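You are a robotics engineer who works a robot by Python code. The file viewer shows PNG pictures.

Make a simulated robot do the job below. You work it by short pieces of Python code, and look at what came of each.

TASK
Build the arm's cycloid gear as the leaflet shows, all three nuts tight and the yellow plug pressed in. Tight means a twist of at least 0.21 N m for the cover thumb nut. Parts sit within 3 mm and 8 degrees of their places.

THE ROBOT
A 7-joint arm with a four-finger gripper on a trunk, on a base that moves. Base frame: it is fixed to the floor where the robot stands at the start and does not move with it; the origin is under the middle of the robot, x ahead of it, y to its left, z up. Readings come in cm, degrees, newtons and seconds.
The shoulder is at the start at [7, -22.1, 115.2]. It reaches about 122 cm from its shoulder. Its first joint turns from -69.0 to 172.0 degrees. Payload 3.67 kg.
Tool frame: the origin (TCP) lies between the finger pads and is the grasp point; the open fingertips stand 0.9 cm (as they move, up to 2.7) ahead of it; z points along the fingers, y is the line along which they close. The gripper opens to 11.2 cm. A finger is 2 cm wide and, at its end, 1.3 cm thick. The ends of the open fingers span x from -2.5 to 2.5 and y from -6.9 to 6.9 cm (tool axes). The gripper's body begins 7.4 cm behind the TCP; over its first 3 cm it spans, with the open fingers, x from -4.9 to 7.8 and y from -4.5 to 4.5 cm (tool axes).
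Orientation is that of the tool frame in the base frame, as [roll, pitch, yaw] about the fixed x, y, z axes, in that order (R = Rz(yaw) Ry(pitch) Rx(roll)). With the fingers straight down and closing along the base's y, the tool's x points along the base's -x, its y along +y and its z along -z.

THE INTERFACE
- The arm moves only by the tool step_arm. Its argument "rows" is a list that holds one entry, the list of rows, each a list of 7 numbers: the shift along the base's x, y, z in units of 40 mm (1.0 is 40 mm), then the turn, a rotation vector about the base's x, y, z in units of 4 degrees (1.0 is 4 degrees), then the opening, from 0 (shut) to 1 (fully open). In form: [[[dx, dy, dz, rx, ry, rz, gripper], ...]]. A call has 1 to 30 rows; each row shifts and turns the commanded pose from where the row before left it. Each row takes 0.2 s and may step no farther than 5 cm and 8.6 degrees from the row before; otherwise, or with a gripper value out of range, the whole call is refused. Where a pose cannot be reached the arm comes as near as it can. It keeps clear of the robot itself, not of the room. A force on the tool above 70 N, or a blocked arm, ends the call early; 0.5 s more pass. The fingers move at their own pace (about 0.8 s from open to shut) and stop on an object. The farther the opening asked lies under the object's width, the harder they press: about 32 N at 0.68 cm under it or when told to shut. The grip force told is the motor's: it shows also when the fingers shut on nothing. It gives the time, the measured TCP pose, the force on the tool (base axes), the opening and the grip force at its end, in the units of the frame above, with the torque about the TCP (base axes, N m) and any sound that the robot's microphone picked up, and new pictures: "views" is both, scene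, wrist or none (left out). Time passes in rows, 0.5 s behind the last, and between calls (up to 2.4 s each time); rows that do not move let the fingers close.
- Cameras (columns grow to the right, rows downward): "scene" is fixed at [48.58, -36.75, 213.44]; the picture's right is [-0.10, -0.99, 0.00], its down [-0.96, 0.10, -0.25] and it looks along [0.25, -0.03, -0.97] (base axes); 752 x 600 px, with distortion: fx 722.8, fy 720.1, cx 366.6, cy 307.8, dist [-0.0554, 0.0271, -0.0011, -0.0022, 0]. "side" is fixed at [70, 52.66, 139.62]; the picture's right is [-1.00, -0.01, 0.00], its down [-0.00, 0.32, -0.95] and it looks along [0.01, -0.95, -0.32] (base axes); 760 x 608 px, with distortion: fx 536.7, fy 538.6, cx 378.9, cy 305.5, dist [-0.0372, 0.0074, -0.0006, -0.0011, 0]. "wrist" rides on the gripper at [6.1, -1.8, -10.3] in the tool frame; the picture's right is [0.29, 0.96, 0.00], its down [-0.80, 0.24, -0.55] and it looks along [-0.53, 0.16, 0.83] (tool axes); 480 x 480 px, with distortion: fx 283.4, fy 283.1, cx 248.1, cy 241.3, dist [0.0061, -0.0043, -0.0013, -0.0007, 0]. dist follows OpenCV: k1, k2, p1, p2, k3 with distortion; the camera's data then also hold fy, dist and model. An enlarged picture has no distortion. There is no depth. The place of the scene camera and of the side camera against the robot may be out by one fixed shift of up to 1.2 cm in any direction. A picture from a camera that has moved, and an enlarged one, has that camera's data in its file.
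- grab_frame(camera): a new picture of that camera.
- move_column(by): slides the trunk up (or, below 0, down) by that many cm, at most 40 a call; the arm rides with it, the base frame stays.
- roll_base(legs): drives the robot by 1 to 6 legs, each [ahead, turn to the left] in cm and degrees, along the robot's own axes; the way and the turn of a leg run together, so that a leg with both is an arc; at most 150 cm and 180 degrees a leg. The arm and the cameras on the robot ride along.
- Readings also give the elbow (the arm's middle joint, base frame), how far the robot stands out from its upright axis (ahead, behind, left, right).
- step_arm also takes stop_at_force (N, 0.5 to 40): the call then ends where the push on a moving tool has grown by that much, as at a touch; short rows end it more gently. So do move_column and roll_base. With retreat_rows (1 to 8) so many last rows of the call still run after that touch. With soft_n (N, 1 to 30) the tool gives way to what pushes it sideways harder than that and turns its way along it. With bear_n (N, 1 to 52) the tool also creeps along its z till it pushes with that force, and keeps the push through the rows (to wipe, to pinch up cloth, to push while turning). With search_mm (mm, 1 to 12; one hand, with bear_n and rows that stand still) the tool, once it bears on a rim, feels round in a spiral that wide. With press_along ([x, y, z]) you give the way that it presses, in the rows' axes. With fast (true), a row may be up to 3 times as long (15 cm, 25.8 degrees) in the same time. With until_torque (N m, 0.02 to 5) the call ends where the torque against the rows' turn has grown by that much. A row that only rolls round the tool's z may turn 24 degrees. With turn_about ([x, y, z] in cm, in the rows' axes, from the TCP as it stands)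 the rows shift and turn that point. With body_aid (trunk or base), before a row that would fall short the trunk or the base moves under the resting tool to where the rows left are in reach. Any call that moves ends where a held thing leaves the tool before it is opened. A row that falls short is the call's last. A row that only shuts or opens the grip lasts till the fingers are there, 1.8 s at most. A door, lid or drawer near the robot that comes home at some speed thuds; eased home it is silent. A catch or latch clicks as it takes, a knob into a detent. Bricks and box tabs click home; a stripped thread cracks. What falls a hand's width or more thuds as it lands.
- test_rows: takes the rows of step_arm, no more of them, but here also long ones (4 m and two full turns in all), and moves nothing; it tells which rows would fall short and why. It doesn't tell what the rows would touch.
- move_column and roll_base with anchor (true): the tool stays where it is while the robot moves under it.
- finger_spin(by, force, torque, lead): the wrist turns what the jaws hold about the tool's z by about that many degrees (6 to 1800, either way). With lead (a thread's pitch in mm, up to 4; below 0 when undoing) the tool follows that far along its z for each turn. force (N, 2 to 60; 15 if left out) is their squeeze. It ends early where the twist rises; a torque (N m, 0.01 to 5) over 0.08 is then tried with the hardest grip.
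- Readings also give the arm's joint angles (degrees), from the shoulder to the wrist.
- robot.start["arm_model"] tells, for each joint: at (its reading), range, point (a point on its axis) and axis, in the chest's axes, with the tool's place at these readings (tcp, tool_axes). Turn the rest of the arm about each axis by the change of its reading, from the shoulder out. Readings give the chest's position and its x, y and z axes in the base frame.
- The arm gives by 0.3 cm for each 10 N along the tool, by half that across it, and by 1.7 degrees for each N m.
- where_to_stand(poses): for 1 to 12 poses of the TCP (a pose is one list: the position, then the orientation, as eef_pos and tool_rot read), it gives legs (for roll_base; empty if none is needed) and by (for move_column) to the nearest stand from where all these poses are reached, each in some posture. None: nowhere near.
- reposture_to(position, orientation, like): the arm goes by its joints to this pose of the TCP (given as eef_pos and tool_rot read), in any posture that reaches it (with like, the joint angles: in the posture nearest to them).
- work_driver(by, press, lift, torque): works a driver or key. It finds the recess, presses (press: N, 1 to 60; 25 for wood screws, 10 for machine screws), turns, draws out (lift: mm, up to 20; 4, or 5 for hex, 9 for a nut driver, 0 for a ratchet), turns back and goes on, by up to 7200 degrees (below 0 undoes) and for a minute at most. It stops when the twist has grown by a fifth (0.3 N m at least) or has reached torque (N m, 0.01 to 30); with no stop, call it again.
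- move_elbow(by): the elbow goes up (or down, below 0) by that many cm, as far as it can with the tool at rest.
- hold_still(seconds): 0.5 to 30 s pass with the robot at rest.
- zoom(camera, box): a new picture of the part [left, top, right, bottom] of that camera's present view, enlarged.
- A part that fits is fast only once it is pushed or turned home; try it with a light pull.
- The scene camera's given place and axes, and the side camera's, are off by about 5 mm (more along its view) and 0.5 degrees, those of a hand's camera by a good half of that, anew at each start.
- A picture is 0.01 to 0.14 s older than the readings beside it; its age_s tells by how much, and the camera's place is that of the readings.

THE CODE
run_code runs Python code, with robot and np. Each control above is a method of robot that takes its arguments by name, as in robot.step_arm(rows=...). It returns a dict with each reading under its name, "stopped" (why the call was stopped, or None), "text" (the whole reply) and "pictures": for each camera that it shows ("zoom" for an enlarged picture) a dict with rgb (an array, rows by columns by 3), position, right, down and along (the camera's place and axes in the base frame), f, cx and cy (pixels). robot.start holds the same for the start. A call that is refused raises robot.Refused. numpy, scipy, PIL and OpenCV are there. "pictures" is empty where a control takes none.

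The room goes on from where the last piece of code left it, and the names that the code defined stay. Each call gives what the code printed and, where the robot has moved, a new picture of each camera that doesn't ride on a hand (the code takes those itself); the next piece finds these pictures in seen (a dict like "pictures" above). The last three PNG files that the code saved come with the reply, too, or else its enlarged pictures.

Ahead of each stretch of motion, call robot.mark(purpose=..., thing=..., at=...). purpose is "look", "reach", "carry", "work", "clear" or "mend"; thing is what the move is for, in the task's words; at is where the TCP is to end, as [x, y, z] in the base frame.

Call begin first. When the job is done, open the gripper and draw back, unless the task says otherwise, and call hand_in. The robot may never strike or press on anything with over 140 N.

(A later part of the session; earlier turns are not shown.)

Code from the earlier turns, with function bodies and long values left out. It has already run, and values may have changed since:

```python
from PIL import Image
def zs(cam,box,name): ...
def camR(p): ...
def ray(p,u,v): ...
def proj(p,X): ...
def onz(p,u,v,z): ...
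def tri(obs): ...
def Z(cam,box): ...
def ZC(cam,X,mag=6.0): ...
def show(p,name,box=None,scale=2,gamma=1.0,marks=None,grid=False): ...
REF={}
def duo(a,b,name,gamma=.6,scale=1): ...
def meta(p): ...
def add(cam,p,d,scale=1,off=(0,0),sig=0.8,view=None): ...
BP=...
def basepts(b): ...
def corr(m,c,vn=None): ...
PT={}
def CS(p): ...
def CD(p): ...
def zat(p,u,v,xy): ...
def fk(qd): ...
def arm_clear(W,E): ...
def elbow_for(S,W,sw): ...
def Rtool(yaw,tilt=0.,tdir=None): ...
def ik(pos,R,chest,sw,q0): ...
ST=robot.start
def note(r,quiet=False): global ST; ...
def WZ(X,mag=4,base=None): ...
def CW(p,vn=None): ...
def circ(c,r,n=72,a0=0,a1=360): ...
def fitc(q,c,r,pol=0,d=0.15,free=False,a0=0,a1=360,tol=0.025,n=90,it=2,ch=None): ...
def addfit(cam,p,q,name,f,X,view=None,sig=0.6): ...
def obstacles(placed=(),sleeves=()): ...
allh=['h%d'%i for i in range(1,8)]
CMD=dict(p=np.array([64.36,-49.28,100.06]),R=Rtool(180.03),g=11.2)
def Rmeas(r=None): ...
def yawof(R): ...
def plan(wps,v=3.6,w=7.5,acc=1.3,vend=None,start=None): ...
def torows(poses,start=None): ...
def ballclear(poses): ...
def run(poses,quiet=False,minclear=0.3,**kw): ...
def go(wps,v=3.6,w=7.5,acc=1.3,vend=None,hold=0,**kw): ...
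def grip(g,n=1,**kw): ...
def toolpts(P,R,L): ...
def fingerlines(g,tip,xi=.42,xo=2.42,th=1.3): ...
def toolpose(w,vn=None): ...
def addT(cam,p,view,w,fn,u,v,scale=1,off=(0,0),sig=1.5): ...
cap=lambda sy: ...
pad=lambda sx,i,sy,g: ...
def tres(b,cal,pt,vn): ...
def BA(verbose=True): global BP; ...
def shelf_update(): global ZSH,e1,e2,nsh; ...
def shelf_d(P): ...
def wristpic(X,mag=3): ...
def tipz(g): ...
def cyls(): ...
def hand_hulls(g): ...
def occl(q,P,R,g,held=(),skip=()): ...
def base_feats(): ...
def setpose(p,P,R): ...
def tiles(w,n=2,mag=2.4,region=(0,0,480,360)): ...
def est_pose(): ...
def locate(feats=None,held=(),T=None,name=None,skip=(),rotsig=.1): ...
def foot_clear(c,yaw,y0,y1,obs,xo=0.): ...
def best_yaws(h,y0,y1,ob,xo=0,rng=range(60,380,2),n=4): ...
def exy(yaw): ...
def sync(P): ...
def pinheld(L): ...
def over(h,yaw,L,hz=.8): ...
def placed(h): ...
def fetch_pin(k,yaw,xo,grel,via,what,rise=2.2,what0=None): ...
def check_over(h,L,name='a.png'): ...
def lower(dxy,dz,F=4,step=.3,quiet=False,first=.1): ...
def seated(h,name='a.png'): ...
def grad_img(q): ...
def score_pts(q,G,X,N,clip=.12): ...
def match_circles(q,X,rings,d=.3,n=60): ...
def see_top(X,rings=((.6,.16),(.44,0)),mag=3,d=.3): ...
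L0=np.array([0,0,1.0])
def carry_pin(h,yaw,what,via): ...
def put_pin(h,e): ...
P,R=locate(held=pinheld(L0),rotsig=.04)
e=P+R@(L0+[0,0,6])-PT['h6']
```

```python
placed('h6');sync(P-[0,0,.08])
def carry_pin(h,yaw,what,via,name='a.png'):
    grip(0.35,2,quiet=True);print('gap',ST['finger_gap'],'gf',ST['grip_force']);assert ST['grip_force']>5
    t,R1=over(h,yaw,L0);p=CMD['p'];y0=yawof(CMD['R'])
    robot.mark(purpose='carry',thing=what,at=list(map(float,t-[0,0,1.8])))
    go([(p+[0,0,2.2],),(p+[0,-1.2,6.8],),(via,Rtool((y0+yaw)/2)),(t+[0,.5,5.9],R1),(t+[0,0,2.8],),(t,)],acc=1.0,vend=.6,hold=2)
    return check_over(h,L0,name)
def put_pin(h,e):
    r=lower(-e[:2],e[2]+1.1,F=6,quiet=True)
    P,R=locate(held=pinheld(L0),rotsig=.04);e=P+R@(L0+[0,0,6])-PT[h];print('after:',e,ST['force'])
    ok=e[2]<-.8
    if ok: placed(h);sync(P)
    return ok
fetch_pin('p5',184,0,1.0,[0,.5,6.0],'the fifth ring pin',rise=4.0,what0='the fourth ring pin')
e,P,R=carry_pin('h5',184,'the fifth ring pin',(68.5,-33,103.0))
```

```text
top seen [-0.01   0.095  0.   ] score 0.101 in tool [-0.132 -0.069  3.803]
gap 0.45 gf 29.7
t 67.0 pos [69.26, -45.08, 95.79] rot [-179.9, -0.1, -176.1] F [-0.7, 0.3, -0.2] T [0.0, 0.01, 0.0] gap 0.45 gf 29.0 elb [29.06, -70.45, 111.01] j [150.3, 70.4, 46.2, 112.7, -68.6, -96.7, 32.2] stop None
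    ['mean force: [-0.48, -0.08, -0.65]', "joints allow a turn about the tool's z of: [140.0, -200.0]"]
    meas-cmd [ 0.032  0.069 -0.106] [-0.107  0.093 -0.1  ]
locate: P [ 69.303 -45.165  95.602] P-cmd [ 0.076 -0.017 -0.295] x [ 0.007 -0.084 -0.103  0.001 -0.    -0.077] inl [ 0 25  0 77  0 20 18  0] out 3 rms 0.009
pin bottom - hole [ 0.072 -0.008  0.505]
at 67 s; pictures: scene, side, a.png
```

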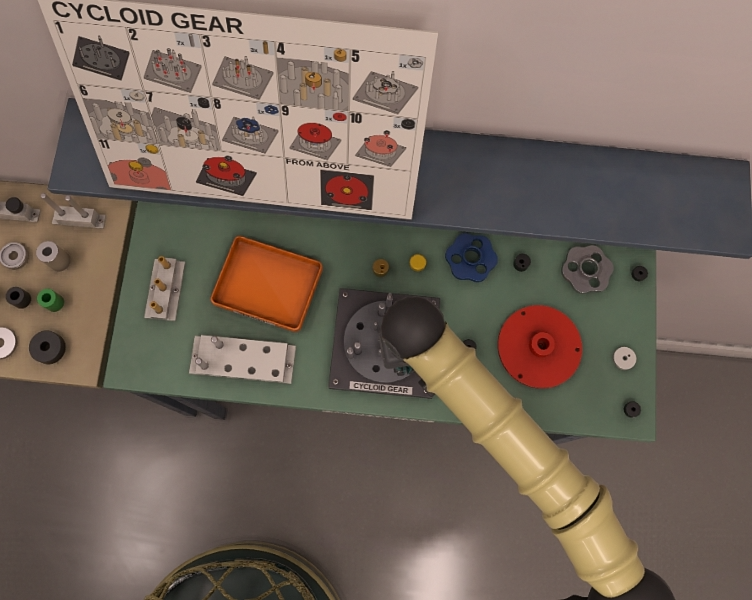

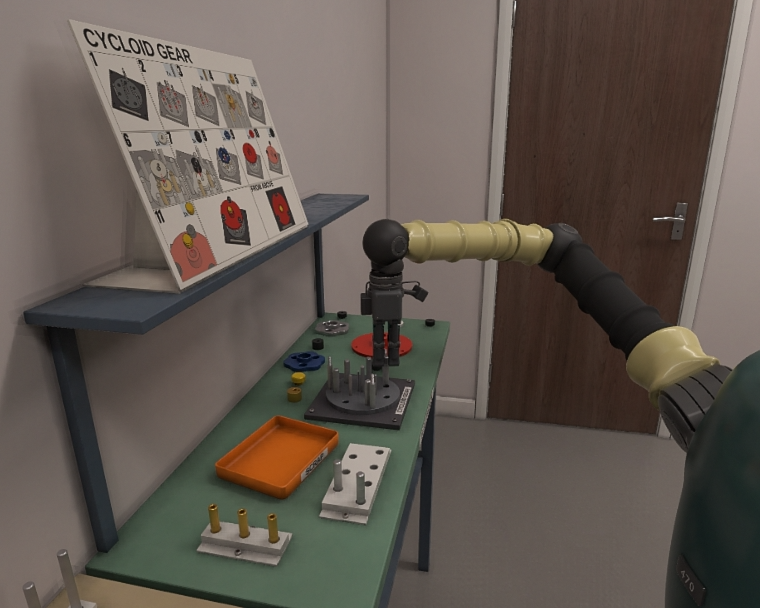

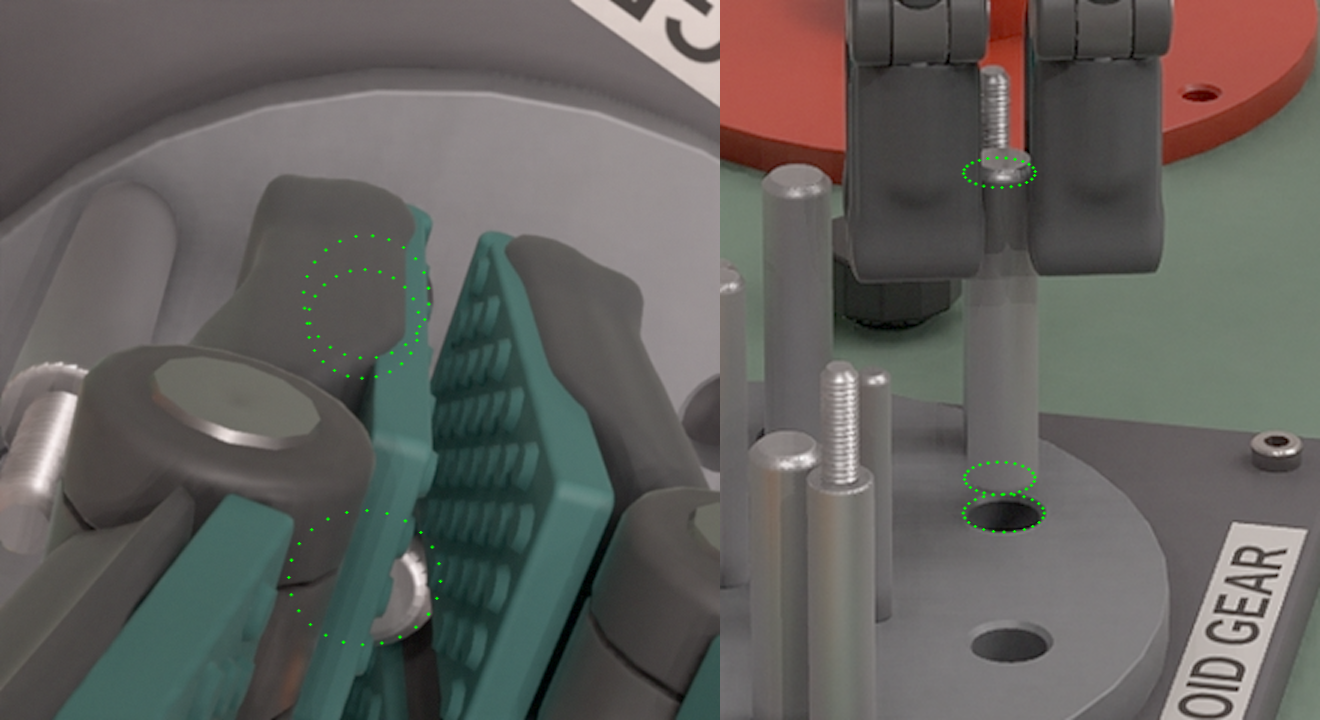

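```python
assert put_pin('h5',e+[-.04,0,.08])
fetch_pin('p4',215,0,1.0,[-.5,.5,6.0],'the sixth ring pin',rise=4.0,what0='the fifth ring pin')
e,P,R=carry_pin('h4',248,'the sixth ring pin',(68.5,-29,102.0))
```

```text
t 68.8 pos [69.15, -45.26, 94.72] rot [-180.0, 0.2, -176.1] F [2.4, -0.1, -1.2] T [0.01, -0.16, 0.0] gap 0.45 gf 30.0 elb [28.65, -70.54, 110.47] j [150.2, 70.9, 45.6, 113.5, -69.3, -96.0, 32.5] stop stopped in row 7: the force on the tool changed by as much as was asked; the commanded pose now lies on the row's line, as far along as the tool got
    ["joints allow a turn about the tool's z of: [140.0, -200.0]", "stopped in row 7: the force on the tool changed by as much as was asked; the commanded pose now lies on the row's line, as far along as the tool got"]
locate: P [ 69.211 -45.104  94.76 ] P-cmd [0.061 0.156 0.04 ] x [ 0.038  0.054 -0.026  0.002  0.001  0.034] inl [ 0 19  0 74  0 20 19  0] out 1 rms 0.010
after: [ 0.012  0.035 -0.337] [2.4, -0.1, -1.2]
Traceback (most recent call last):
  File "code39", line 2, in <module>
    assert put_pin('h5',e+[-.04,0,.08])
           ~~~~~~~^^^^^^^^^^^^^^^^^^^^^
AssertionError
at 69 s; pictures: scene, side, 237_zoom.png, 238_zoom.png, 239_zoom.png
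```

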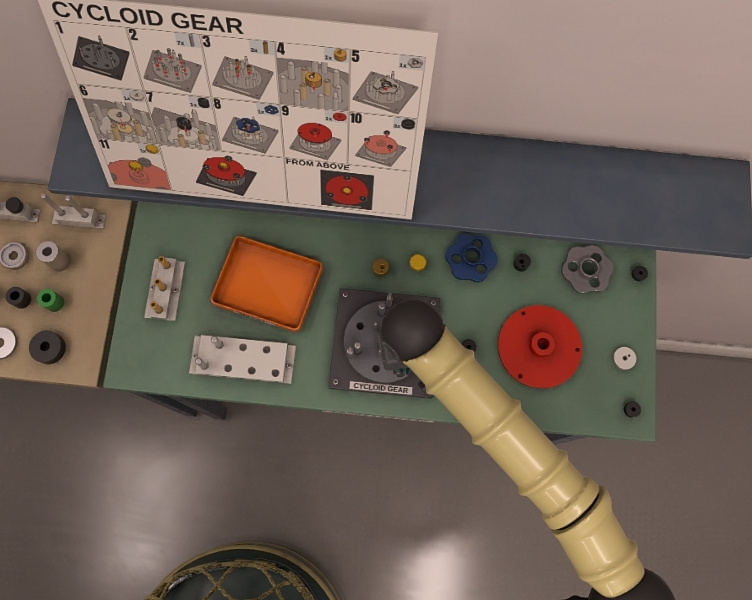

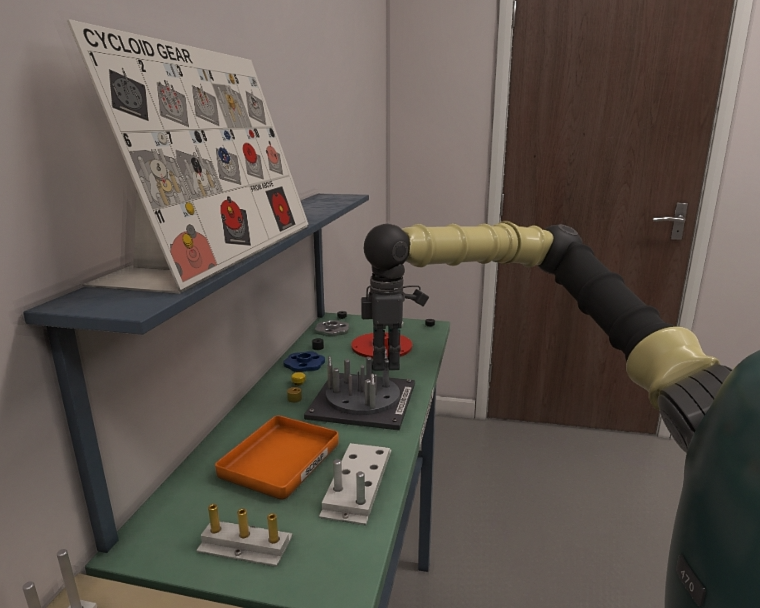

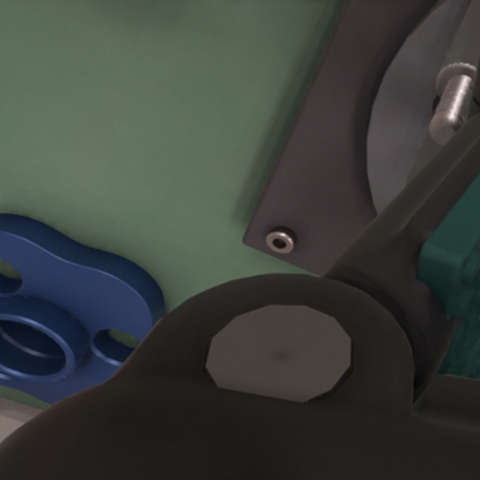

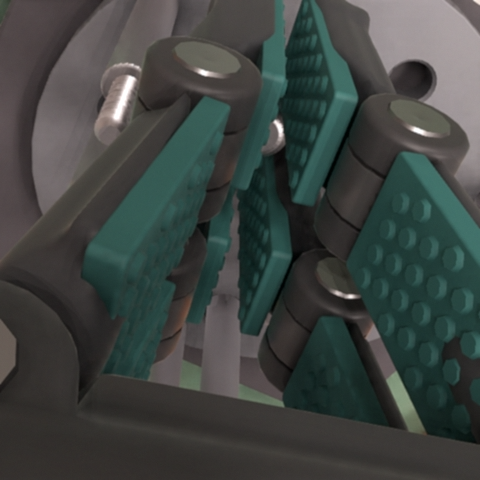

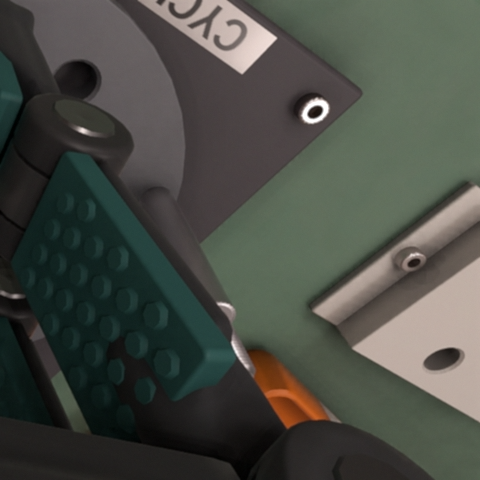

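```python
robot.mark(purpose='work',thing='the fifth ring pin',at=list(map(float,PT['h5']+[0,0,6])))
r=lower([.04,-.01],.85,F=10,step=.2,first=.03)
P,R=locate(held=pinheld(L0),rotsig=.04);e=P+R@(L0+[0,0,6])-PT['h5'];print('after:',e);seated('h5')
```

```text
t 70.3 pos [69.15, -45.05, 94.16] rot [179.8, 0.3, -176.1] F [3.7, 1.4, 1.6] T [0.12, -0.17, -0.02] gap 0.45 gf 30.2 elb [28.69, -70.62, 110.14] j [150.0, 71.3, 45.3, 113.7, -69.6, -95.4, 32.4] stop None
    ["joints allow a turn about the tool's z of: [140.0, -200.0]"]
    meas-cmd [-0.04  0.22  0.29] [ 0.22  -0.286 -0.099]
locate: P [ 69.189 -45.172  94.107] P-cmd [-0.001  0.098  0.237] x [ 0.038 -0.028 -0.038  0.012 -0.001 -0.071] inl [ 0 15  0 70  0 20 19  0] out 3 rms 0.010
after: [ 0.011  0.002 -0.99 ]
at 70 s; pictures: scene, side, a.png
```

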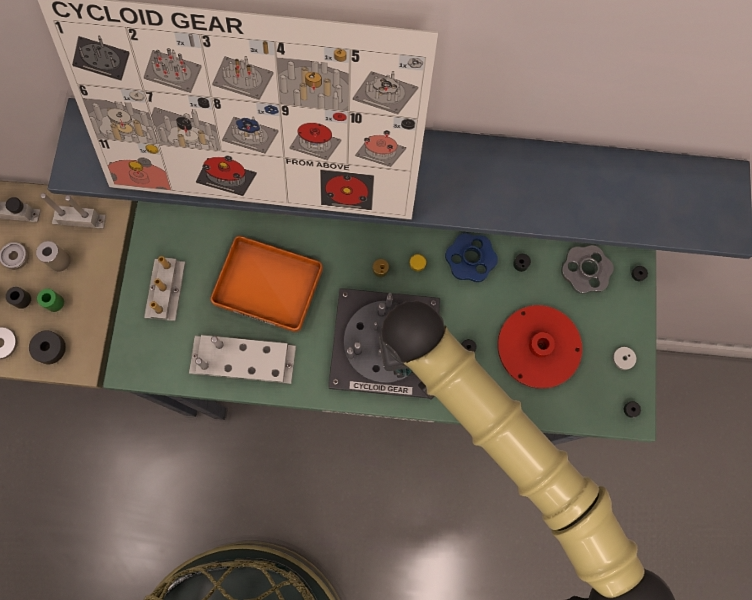

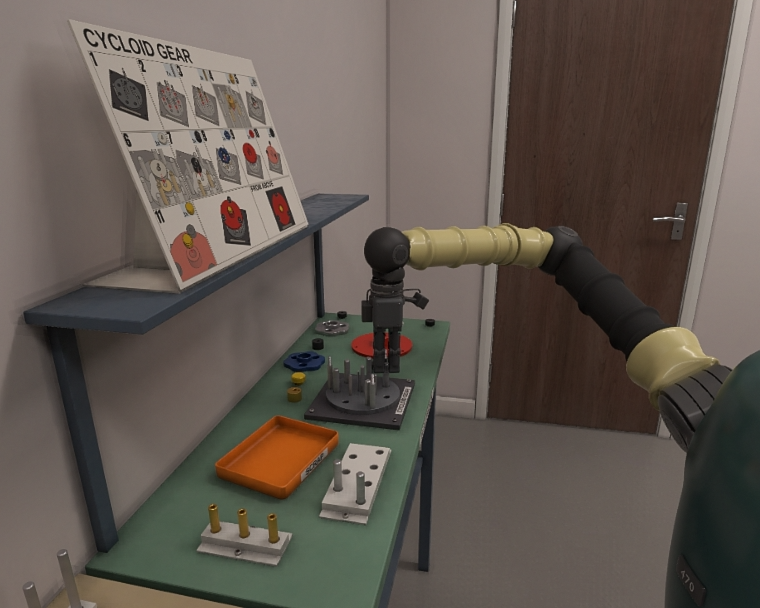

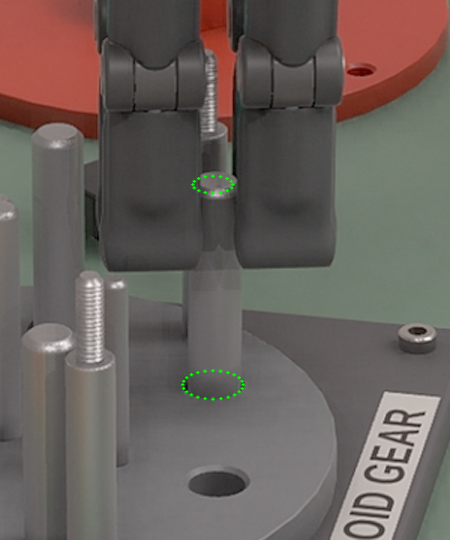

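```python
placed('h5');sync(P+[-.05,-.02,-.05]);L0=np.array([.035,-.02,1.0])
def put_pin(h,e):
    r=lower(-e[:2],e[2]+1.15,F=10,quiet=True)
    P,R=locate(held=pinheld(L0),rotsig=.04);e=P+R@(L0+[0,0,6])-PT[h];print('after:',e,ST['force'])
    ok=e[2]<-.8
    if ok: placed(h);sync(P-np.array(ST['force'])*[.015,.015,.03])
    seated(h,'b.png')
    return ok
fetch_pin('p4',215,0,1.0,[-.5,.5,6.0],'the sixth ring pin',rise=4.0,what0='the fifth ring pin')
e,P,R=carry_pin('h4',248,'the sixth ring pin',(68.0,-29,102.0))
```

```text
top seen [ 0.06 -0.04  0.  ] score 0.091 in tool [0.069 0.012 3.91 ]
gap 0.43 gf 30.0
t 80.4 pos [69.29, -40.7, 95.95] rot [179.9, 0.0, -112.3] F [-0.1, 0.0, -0.3] T [0.0, -0.05, 0.01] gap 0.43 gf 29.4 elb [31.38, -69.41, 110.81] j [142.4, 69.0, 55.9, 114.8, -67.9, -97.3, -26.0] stop None
    ['mean force: [0.07, 0.22, -0.59]', "joints allow a turn about the tool's z of: [210.0, -140.0]"]
    meas-cmd [ 0.148 -0.104  0.054] [ 0.038  0.093 -0.3  ]
locate: P [ 69.182 -40.645  95.905] P-cmd [ 0.04  -0.049  0.008] x [-0.137  0.097 -0.063 -0.007  0.011  0.006] inl [19  0 74 20  0  0  0] out 0 rms 0.007
pin bottom - hole [ 0.029 -0.043  0.808]
at 80 s; pictures: scene, side, a.png
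```

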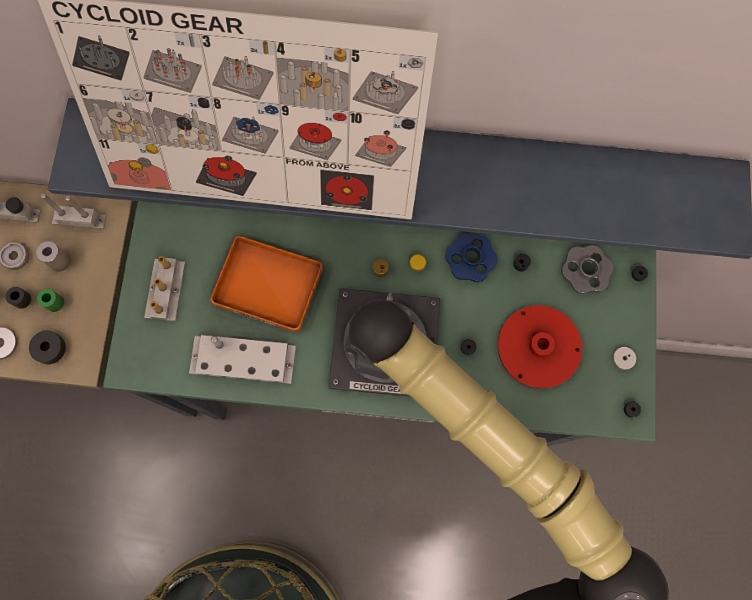

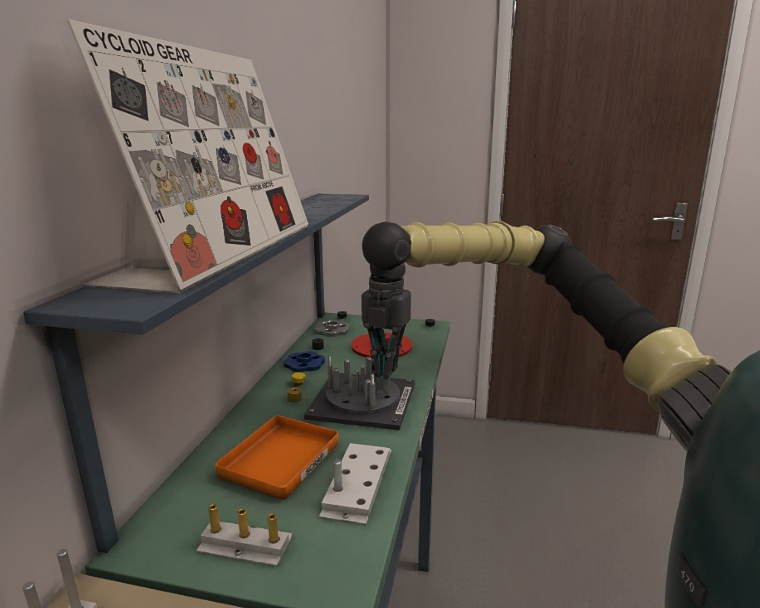

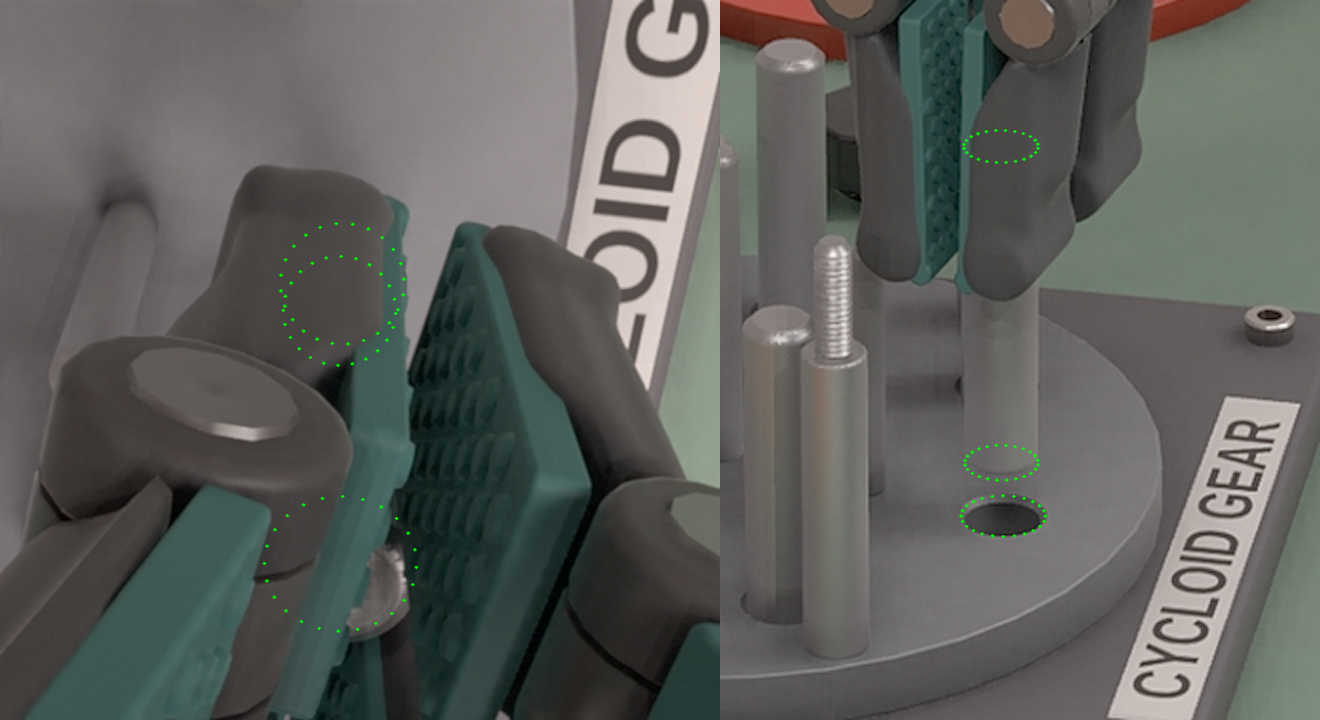

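```python
assert put_pin('h4',e*[.7,.7,1])
fetch_pin('p1',180,0,1.0,[-.5,.5,6.0],'the seventh ring pin',rise=3.0,what0='the sixth ring pin')
e,P,R=carry_pin('h2',162,'the seventh ring pin',(76.6,-28,102.0))
```

```text
locate: P [ 69.121 -40.546  93.97 ] P-cmd [-0.     0.02   0.031] x [-0.066  0.018 -0.07  -0.014  0.013  0.028] inl [ 8  0 66 10  0  0  0] out 0 rms 0.007
after: [-0.019  0.046 -1.127] [0.8, -1.4, 1.8]
top seen [0.055 0.06  0.   ] score 0.101 in tool [ 0.038 -0.056  4.006]
gap 0.44 gf 30.3
t 91.5 pos [77.18, -38.69, 95.87] rot [-180.0, 0.0, 162.0] F [-1.5, 0.8, -0.3] T [-0.01, -0.02, -0.01] gap 0.44 gf 30.1 elb [36.55, -64.32, 118.74] j [145.2, 56.8, 44.5, 105.3, -63.1, -87.4, 54.3] stop None
    ['mean force: [0.04, 0.07, -1.06]', "joints allow a turn about the tool's z of: [190.0, -230.0]"]
    meas-cmd [ 0.098 -0.013 -0.026] [-0.  0.  0.]
locate: P [ 77.15  -38.697  95.776] P-cmd [ 0.068 -0.02  -0.121] x [ 0.003 -0.041 -0.115  0.002 -0.006 -0.01 ] inl [ 0 60  0  0  0 20] out 0 rms 0.006
pin bottom - hole [ 0.07  -0.04   0.679]
at 92 s; pictures: scene, side, b.png, a.png
```

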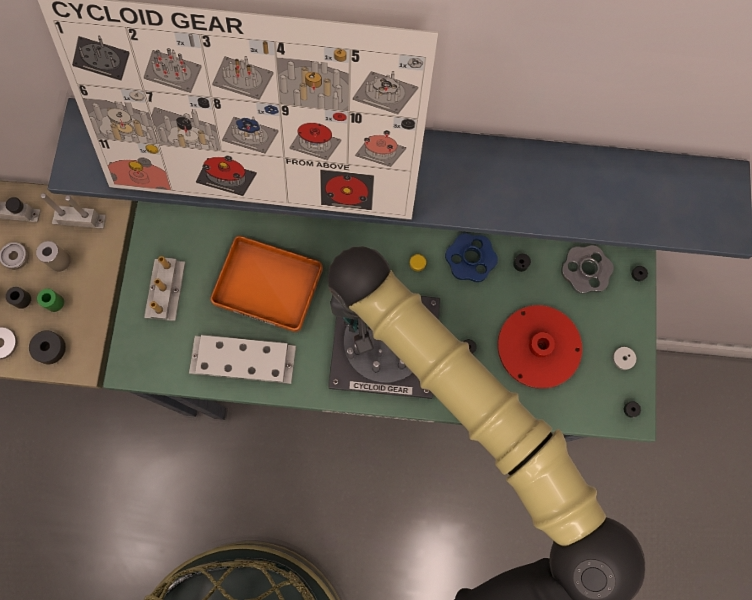

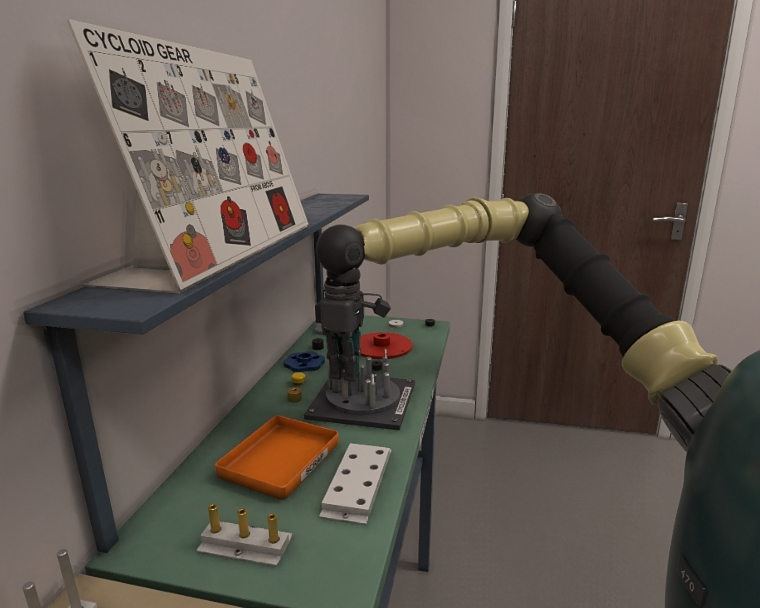

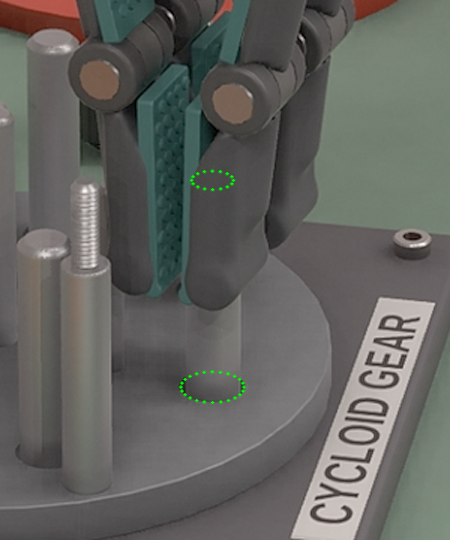

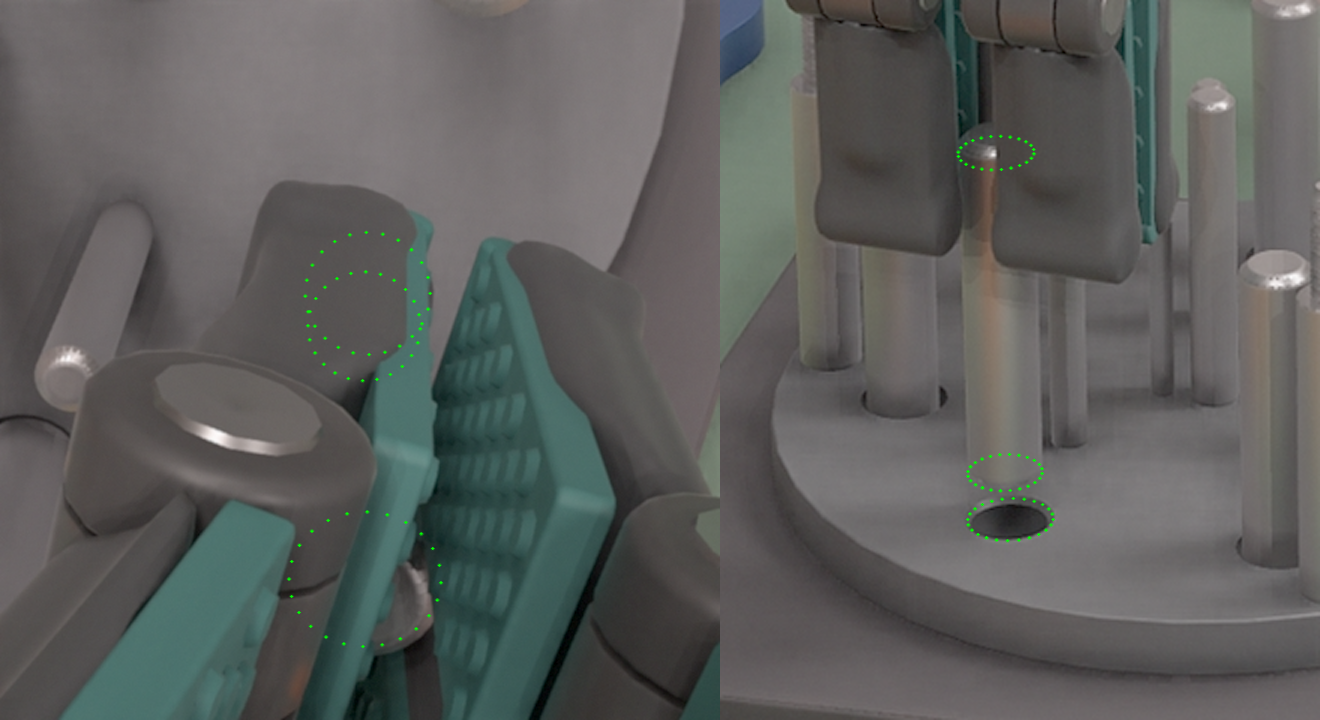

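```python
assert put_pin('h2',e*[.8,.8,1])
def obs_all(excl,sleeves=()): return [o for o in obstacles(allh,sleeves) if o[2]!=excl]
for o in ('o1','o2','o3'):
    print(o,best_yaws(o,.22,1.83,obs_all(o,('o1','o2','o3')),0,range(70,270,2)))
qs=CS(REF['sc_sleeves'])
for k in ('s1','s2','s3'):
    f=fitc(qs,PT[k]-[0,0,.05],.58,pol=0,d=.1,free=True,a0=-30,a1=130);f2=fitc(qs,PT[k]-[0,0,.06],.33,pol=1,d=.1,free=True);print(k,PT[k],f['r'],f2['r'],f2['c']-PT[k])
qd=CD(REF['sd_sleeves']);print('rack top',zat(qd,1320-752,386,PT['s3']),zat(qd,976-752,327,PT['s1']))
```

```text
locate: P [ 77.084 -38.682  94.021] P-cmd [ 0.058 -0.037 -0.047] x [ 0.012 -0.107  0.047 -0.008 -0.008  0.009] inl [ 0 55  0  0  0 20] out 0 rms 0.007
after: [ 0.01  -0.008 -1.076] [0.3, -0.3, 0.7]
o1 [(154, 0.05)]
o2 [(154, 0.2)]
o3 [(248, 0.11)]
s1 [92.3   -4.747 91.257] 0.580169971849839 0.3828304544343676 [ 0.029  0.025 -0.06 ]
s2 [88.182 -3.893 91.254] 0.6006502054909227 0.3809647682454469 [ 0.029  0.036 -0.06 ]
s3 [84.068 -3.036 91.249] 0.599274237340281 0.3835969757487898 [ 0.022  0.039 -0.06 ]
rack top 87.46656689639323 87.53499411776787
at 94 s; pictures: scene, side, b.png
```

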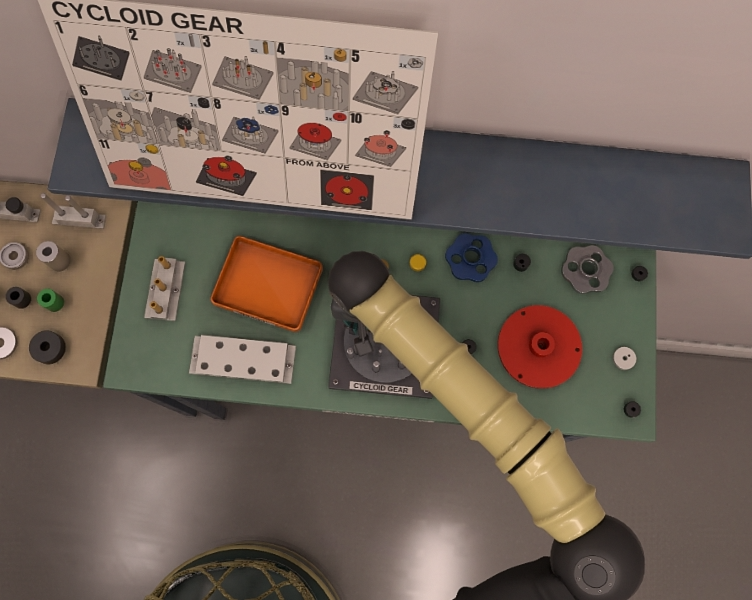

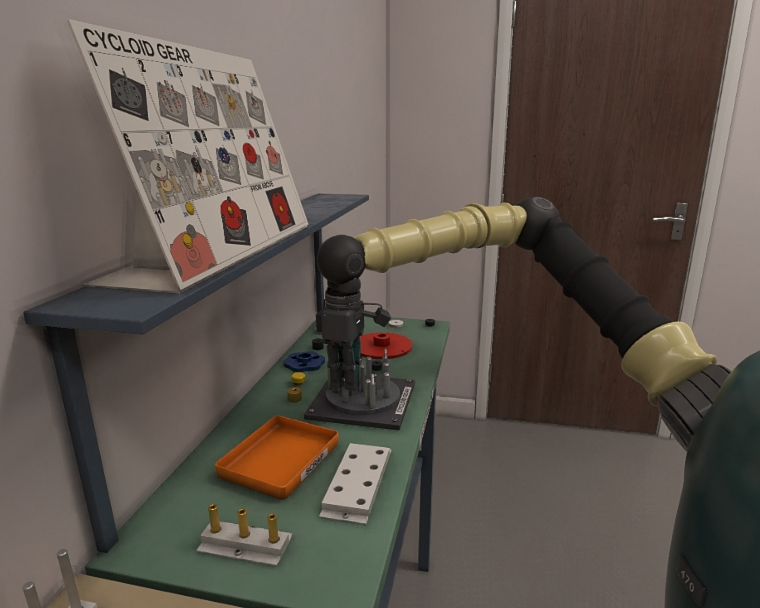

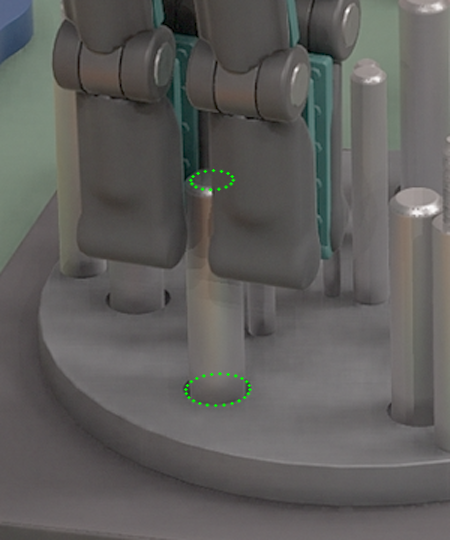

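```python
SLR=((.6,.06),(.39,0))
robot.mark(purpose='clear',thing='the seventh ring pin',at=list(map(float,CMD['p']+[0,0,4])))
grip(1.0,1,quiet=True)
t=PT['s3']+[0,0,3.9];p=CMD['p']
robot.mark(purpose='reach',thing='the first brass sleeve',at=list(map(float,t-[0,0,2.7])))
go([(p+[0,0,2.4],None,1.0),(p+[0,2,3.8],None,1.0),((80,-20,97.5),Rtool(165),2.3),(t+[-.3,-.8,.8],Rtool(168)),(t,)])
print('forearm clear',arm_clear(CMD['p']+[0,0,22.15],np.array(ST['elbow'])))
L,R0,Wa,q,f=see_top(PT['s3'],SLR);L2,*_=see_top(PT['s2'],SLR)
show(Wa,'a.png',scale=1.2,gamma=.7,marks=proj(q,f['E']))
```

```text
t 97.3 pos [84.13, -2.99, 95.17] rot [-179.9, 0.1, 167.7] F [0.4, -0.8, 0.2] T [0.03, -0.02, -0.02] gap 2.29 gf 0.0 elb [54.46, -39.65, 126.46] j [132.2, 23.1, 56.5, 94.3, -51.9, -76.5, 67.1] stop None
    ["joints allow a turn about the tool's z of: [150.0, -250.0]"]
    meas-cmd [0.062 0.046 0.021] [-0.119 -0.077 -0.3  ]
forearm clear 3.81273228239543
top seen [0.    0.065 0.   ] score 0.106 in tool [0.07  0.043 3.942]
top seen [0.03  0.065 0.   ] score 0.106 in tool [-4.161  0.077  3.949]
at 97 s; pictures: scene, side, a.png
```

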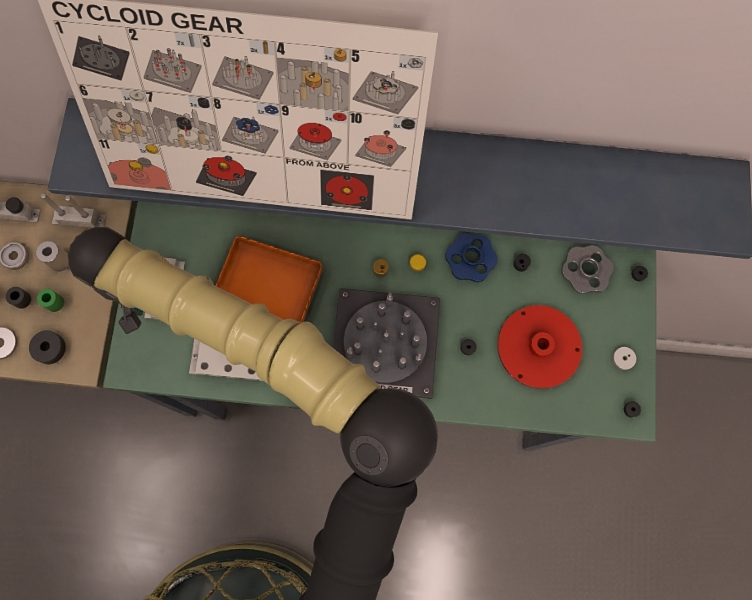

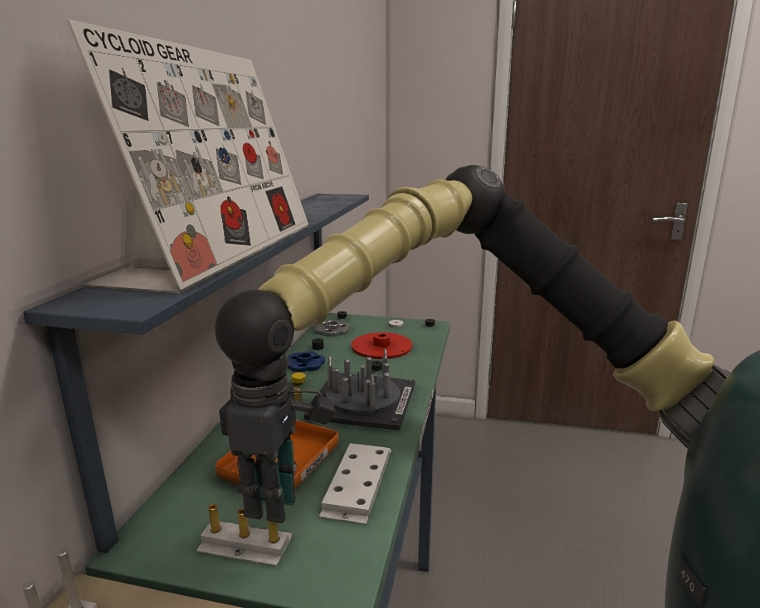

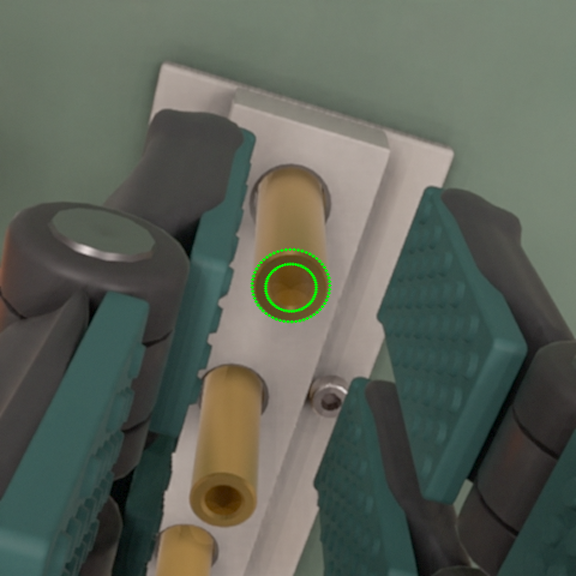

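```python
LS=np.array([.035,-.02,1.2]);SLEN=4.9
def cylheld(L,ln,ax=(0,0,1),r=.62): return [np.vstack([circ(L,r,16),circ(np.array(L)+ln*np.array(ax),r,16)])]
def sleeve_check(o,L,ax=np.array([0,0,1.]),name='a.png'):
    P,R=locate(held=cylheld(L,SLEN,ax),rotsig=.04);h=PT[o];b=P+R@(L+SLEN*ax);e=b-h
    print('sleeve bottom - pin top',e)
    w,Wa=wristpic(h+[0,0,1],4);q=CW(setpose(Wa,P,R));Sd=ZC('side',h+[0,0,1.5]);qd=CD(Sd)
    mk=np.vstack([circ(b+[0,0,.05],.6,24),circ(P+R@L-[0,0,.05],.6,24),circ(h-[0,0,.1],.3,12)])
    if name: Image.fromarray(np.hstack([show(Wa,None,scale=1.5,gamma=.7,marks=proj(q,mk)),show(Sd,None,box=[230,100,530,460],scale=2,gamma=.6,marks=proj(qd,mk))])).save(name)
    return e,P,R
go([(CMD['p']+R0@(L-LS),)],v=1.5,acc=.8,quiet=True)
grip(0.35,2)
R1=Rtool(154);t=PT['o2']+[0,0,.6]-R1@(LS+[0,0,SLEN]);p=CMD['p']
robot.mark(purpose='carry',thing='the first brass sleeve',at=list(map(float,t-[0,0,3.5])))
go([(p+[0,0,2.0],),(p+[-1.5,-3,6],),((76,-28,101.5),Rtool(158)),(t+[0,1.5,2.6],R1),(t+[0,0,1.2],),(t,)],acc=1.0,vend=.6,hold=2)
e,P,R=sleeve_check('o2',LS)
```

```text
t 99.2 pos [84.03, -2.92, 92.5] rot [-179.9, 0.1, 167.7] F [-0.2, -1.2, -0.4] T [-0.08, 0.0, 0.05] gap 0.21 gf 27.8 elb [55.26, -39.41, 125.42] j [130.8, 23.0, 55.9, 95.5, -53.2, -74.6, 67.9] stop None
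    ['mean force: [-0.37, -0.65, -0.13]', "joints allow a turn about the tool's z of: [150.0, -250.0]"]
    meas-cmd [-0.024  0.055  0.094] [-0.119 -0.077 -0.3  ]
t 103.4 pos [74.02, -45.75, 99.28] rot [-179.9, 0.0, 154.1] F [0.0, -0.4, 0.1] T [-0.01, 0.01, 0.02] gap 0.21 gf 28.1 elb [31.35, -67.6, 116.27] j [151.8, 63.0, 42.2, 104.3, -64.5, -94.2, 57.0] stop None
    ['mean force: [-0.11, -0.36, 0.21]', "joints allow a turn about the tool's z of: [190.0, -230.0]"]
    meas-cmd [-0.05  -0.145  0.05 ] [-0.09   0.044  0.1  ]
locate: P [ 74.065 -45.764  99.267] P-cmd [-0.005 -0.159  0.037] x [ 0.073 -0.043 -0.035 -0.005 -0.041  0.03 ] inl [101   0  16   0   0] out 2 rms 0.008
sleeve bottom - pin top [ 0.011 -0.172  0.637]
at 103 s; pictures: scene, side, a.png
```

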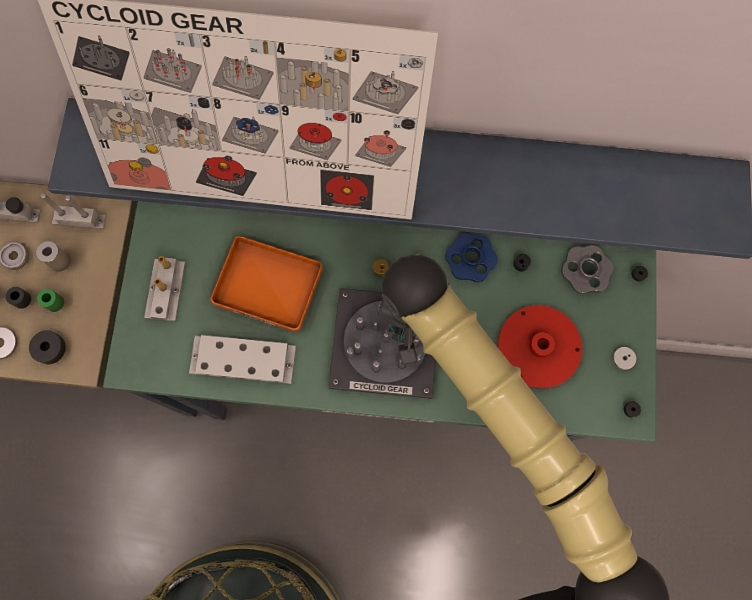

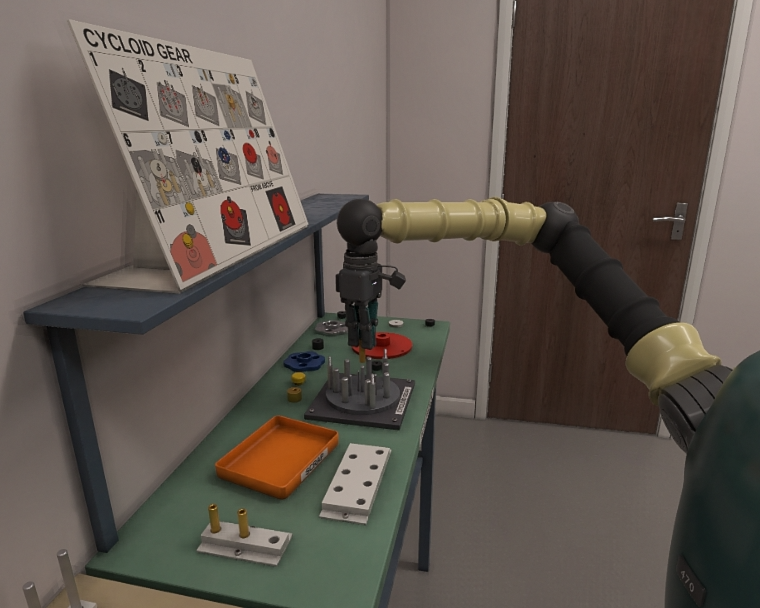

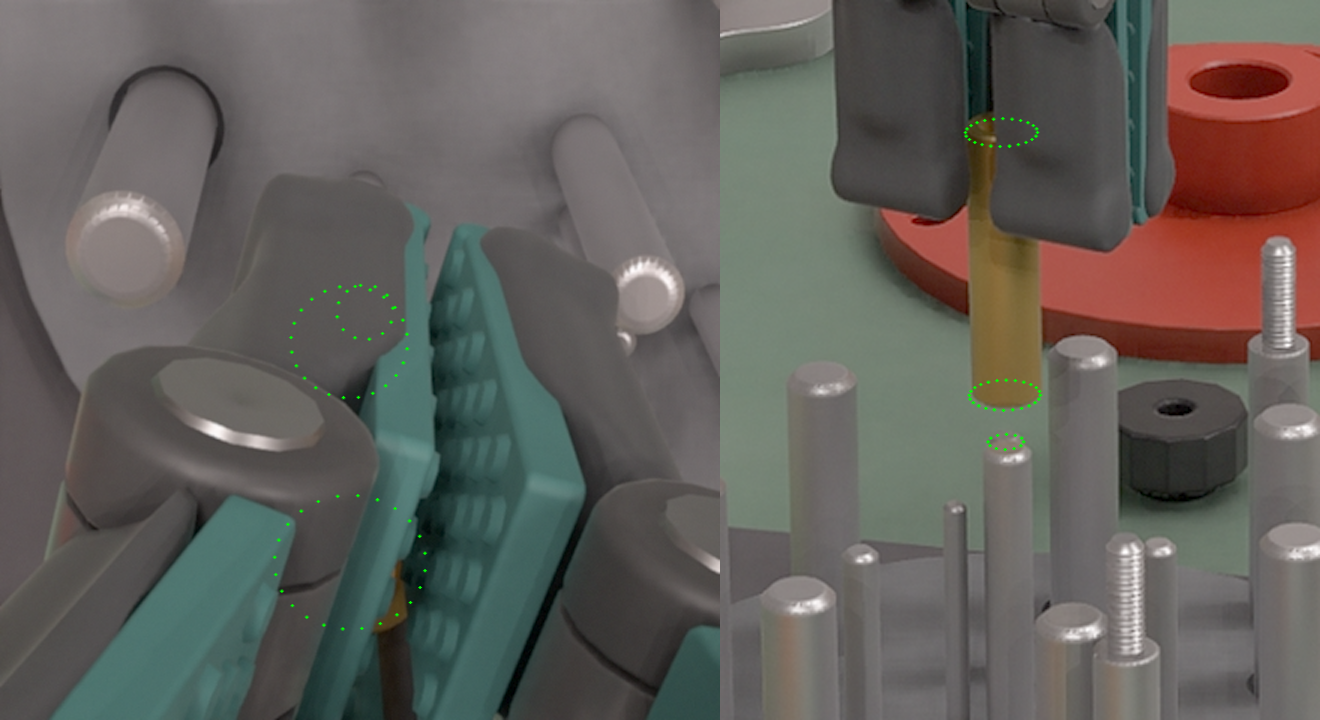

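```python
def lower2(dxy,zs,F=8,quiet=False):
    p0=CMD['p']+[dxy[0],dxy[1],0]
    return run([(p0+[0,0,-z],CMD['R'],CMD['g']) for z in zs],stop_at_force=F,quiet=quiet)
r=lower2([-.01,.14],[.1,.3,.5,.7,.9,1.2,1.6,2.05,2.5,2.95,3.4,3.85,4.3,4.7,4.95,5.1])
P,R=locate(held=cylheld(LS,SLEN),rotsig=.04);print(P+R@(LS+[0,0,SLEN])-PT['o2'],'base at',BP['z0']-PT['o2'][2])
Sd=ZC('side',PT['o2']+[0,0,0]);show(Sd,'a.png',box=[230,100,530,460],scale=1.8,gamma=.6,marks=proj(CD(Sd),circ(np.r_[PT['o2'][:2],BP['z0']+SLEN],.6,24)))
```

```text
t 106.8 pos [74.17, -45.42, 94.18] rot [-179.9, 0.0, 154.1] F [-0.2, -1.0, 0.4] T [-0.01, 0.03, -0.01] gap 0.21 gf 28.4 elb [31.79, -67.99, 114.46] j [149.4, 64.6, 40.8, 107.2, -67.3, -90.5, 58.2] stop None
    ["joints allow a turn about the tool's z of: [190.0, -230.0]"]
    meas-cmd [0.11  0.045 0.05 ] [-0.09   0.044  0.1  ]
locate: P [ 74.086 -45.575  94.212] P-cmd [ 0.026 -0.11   0.082] x [-0.026 -0.157  0.052  0.008 -0.006  0.   ] inl [91  0  0  0  0] out 0 rms 0.008
[ 0.023  0.017 -4.418] base at -4.433336581502573
at 107 s; pictures: scene, side, a.png
```

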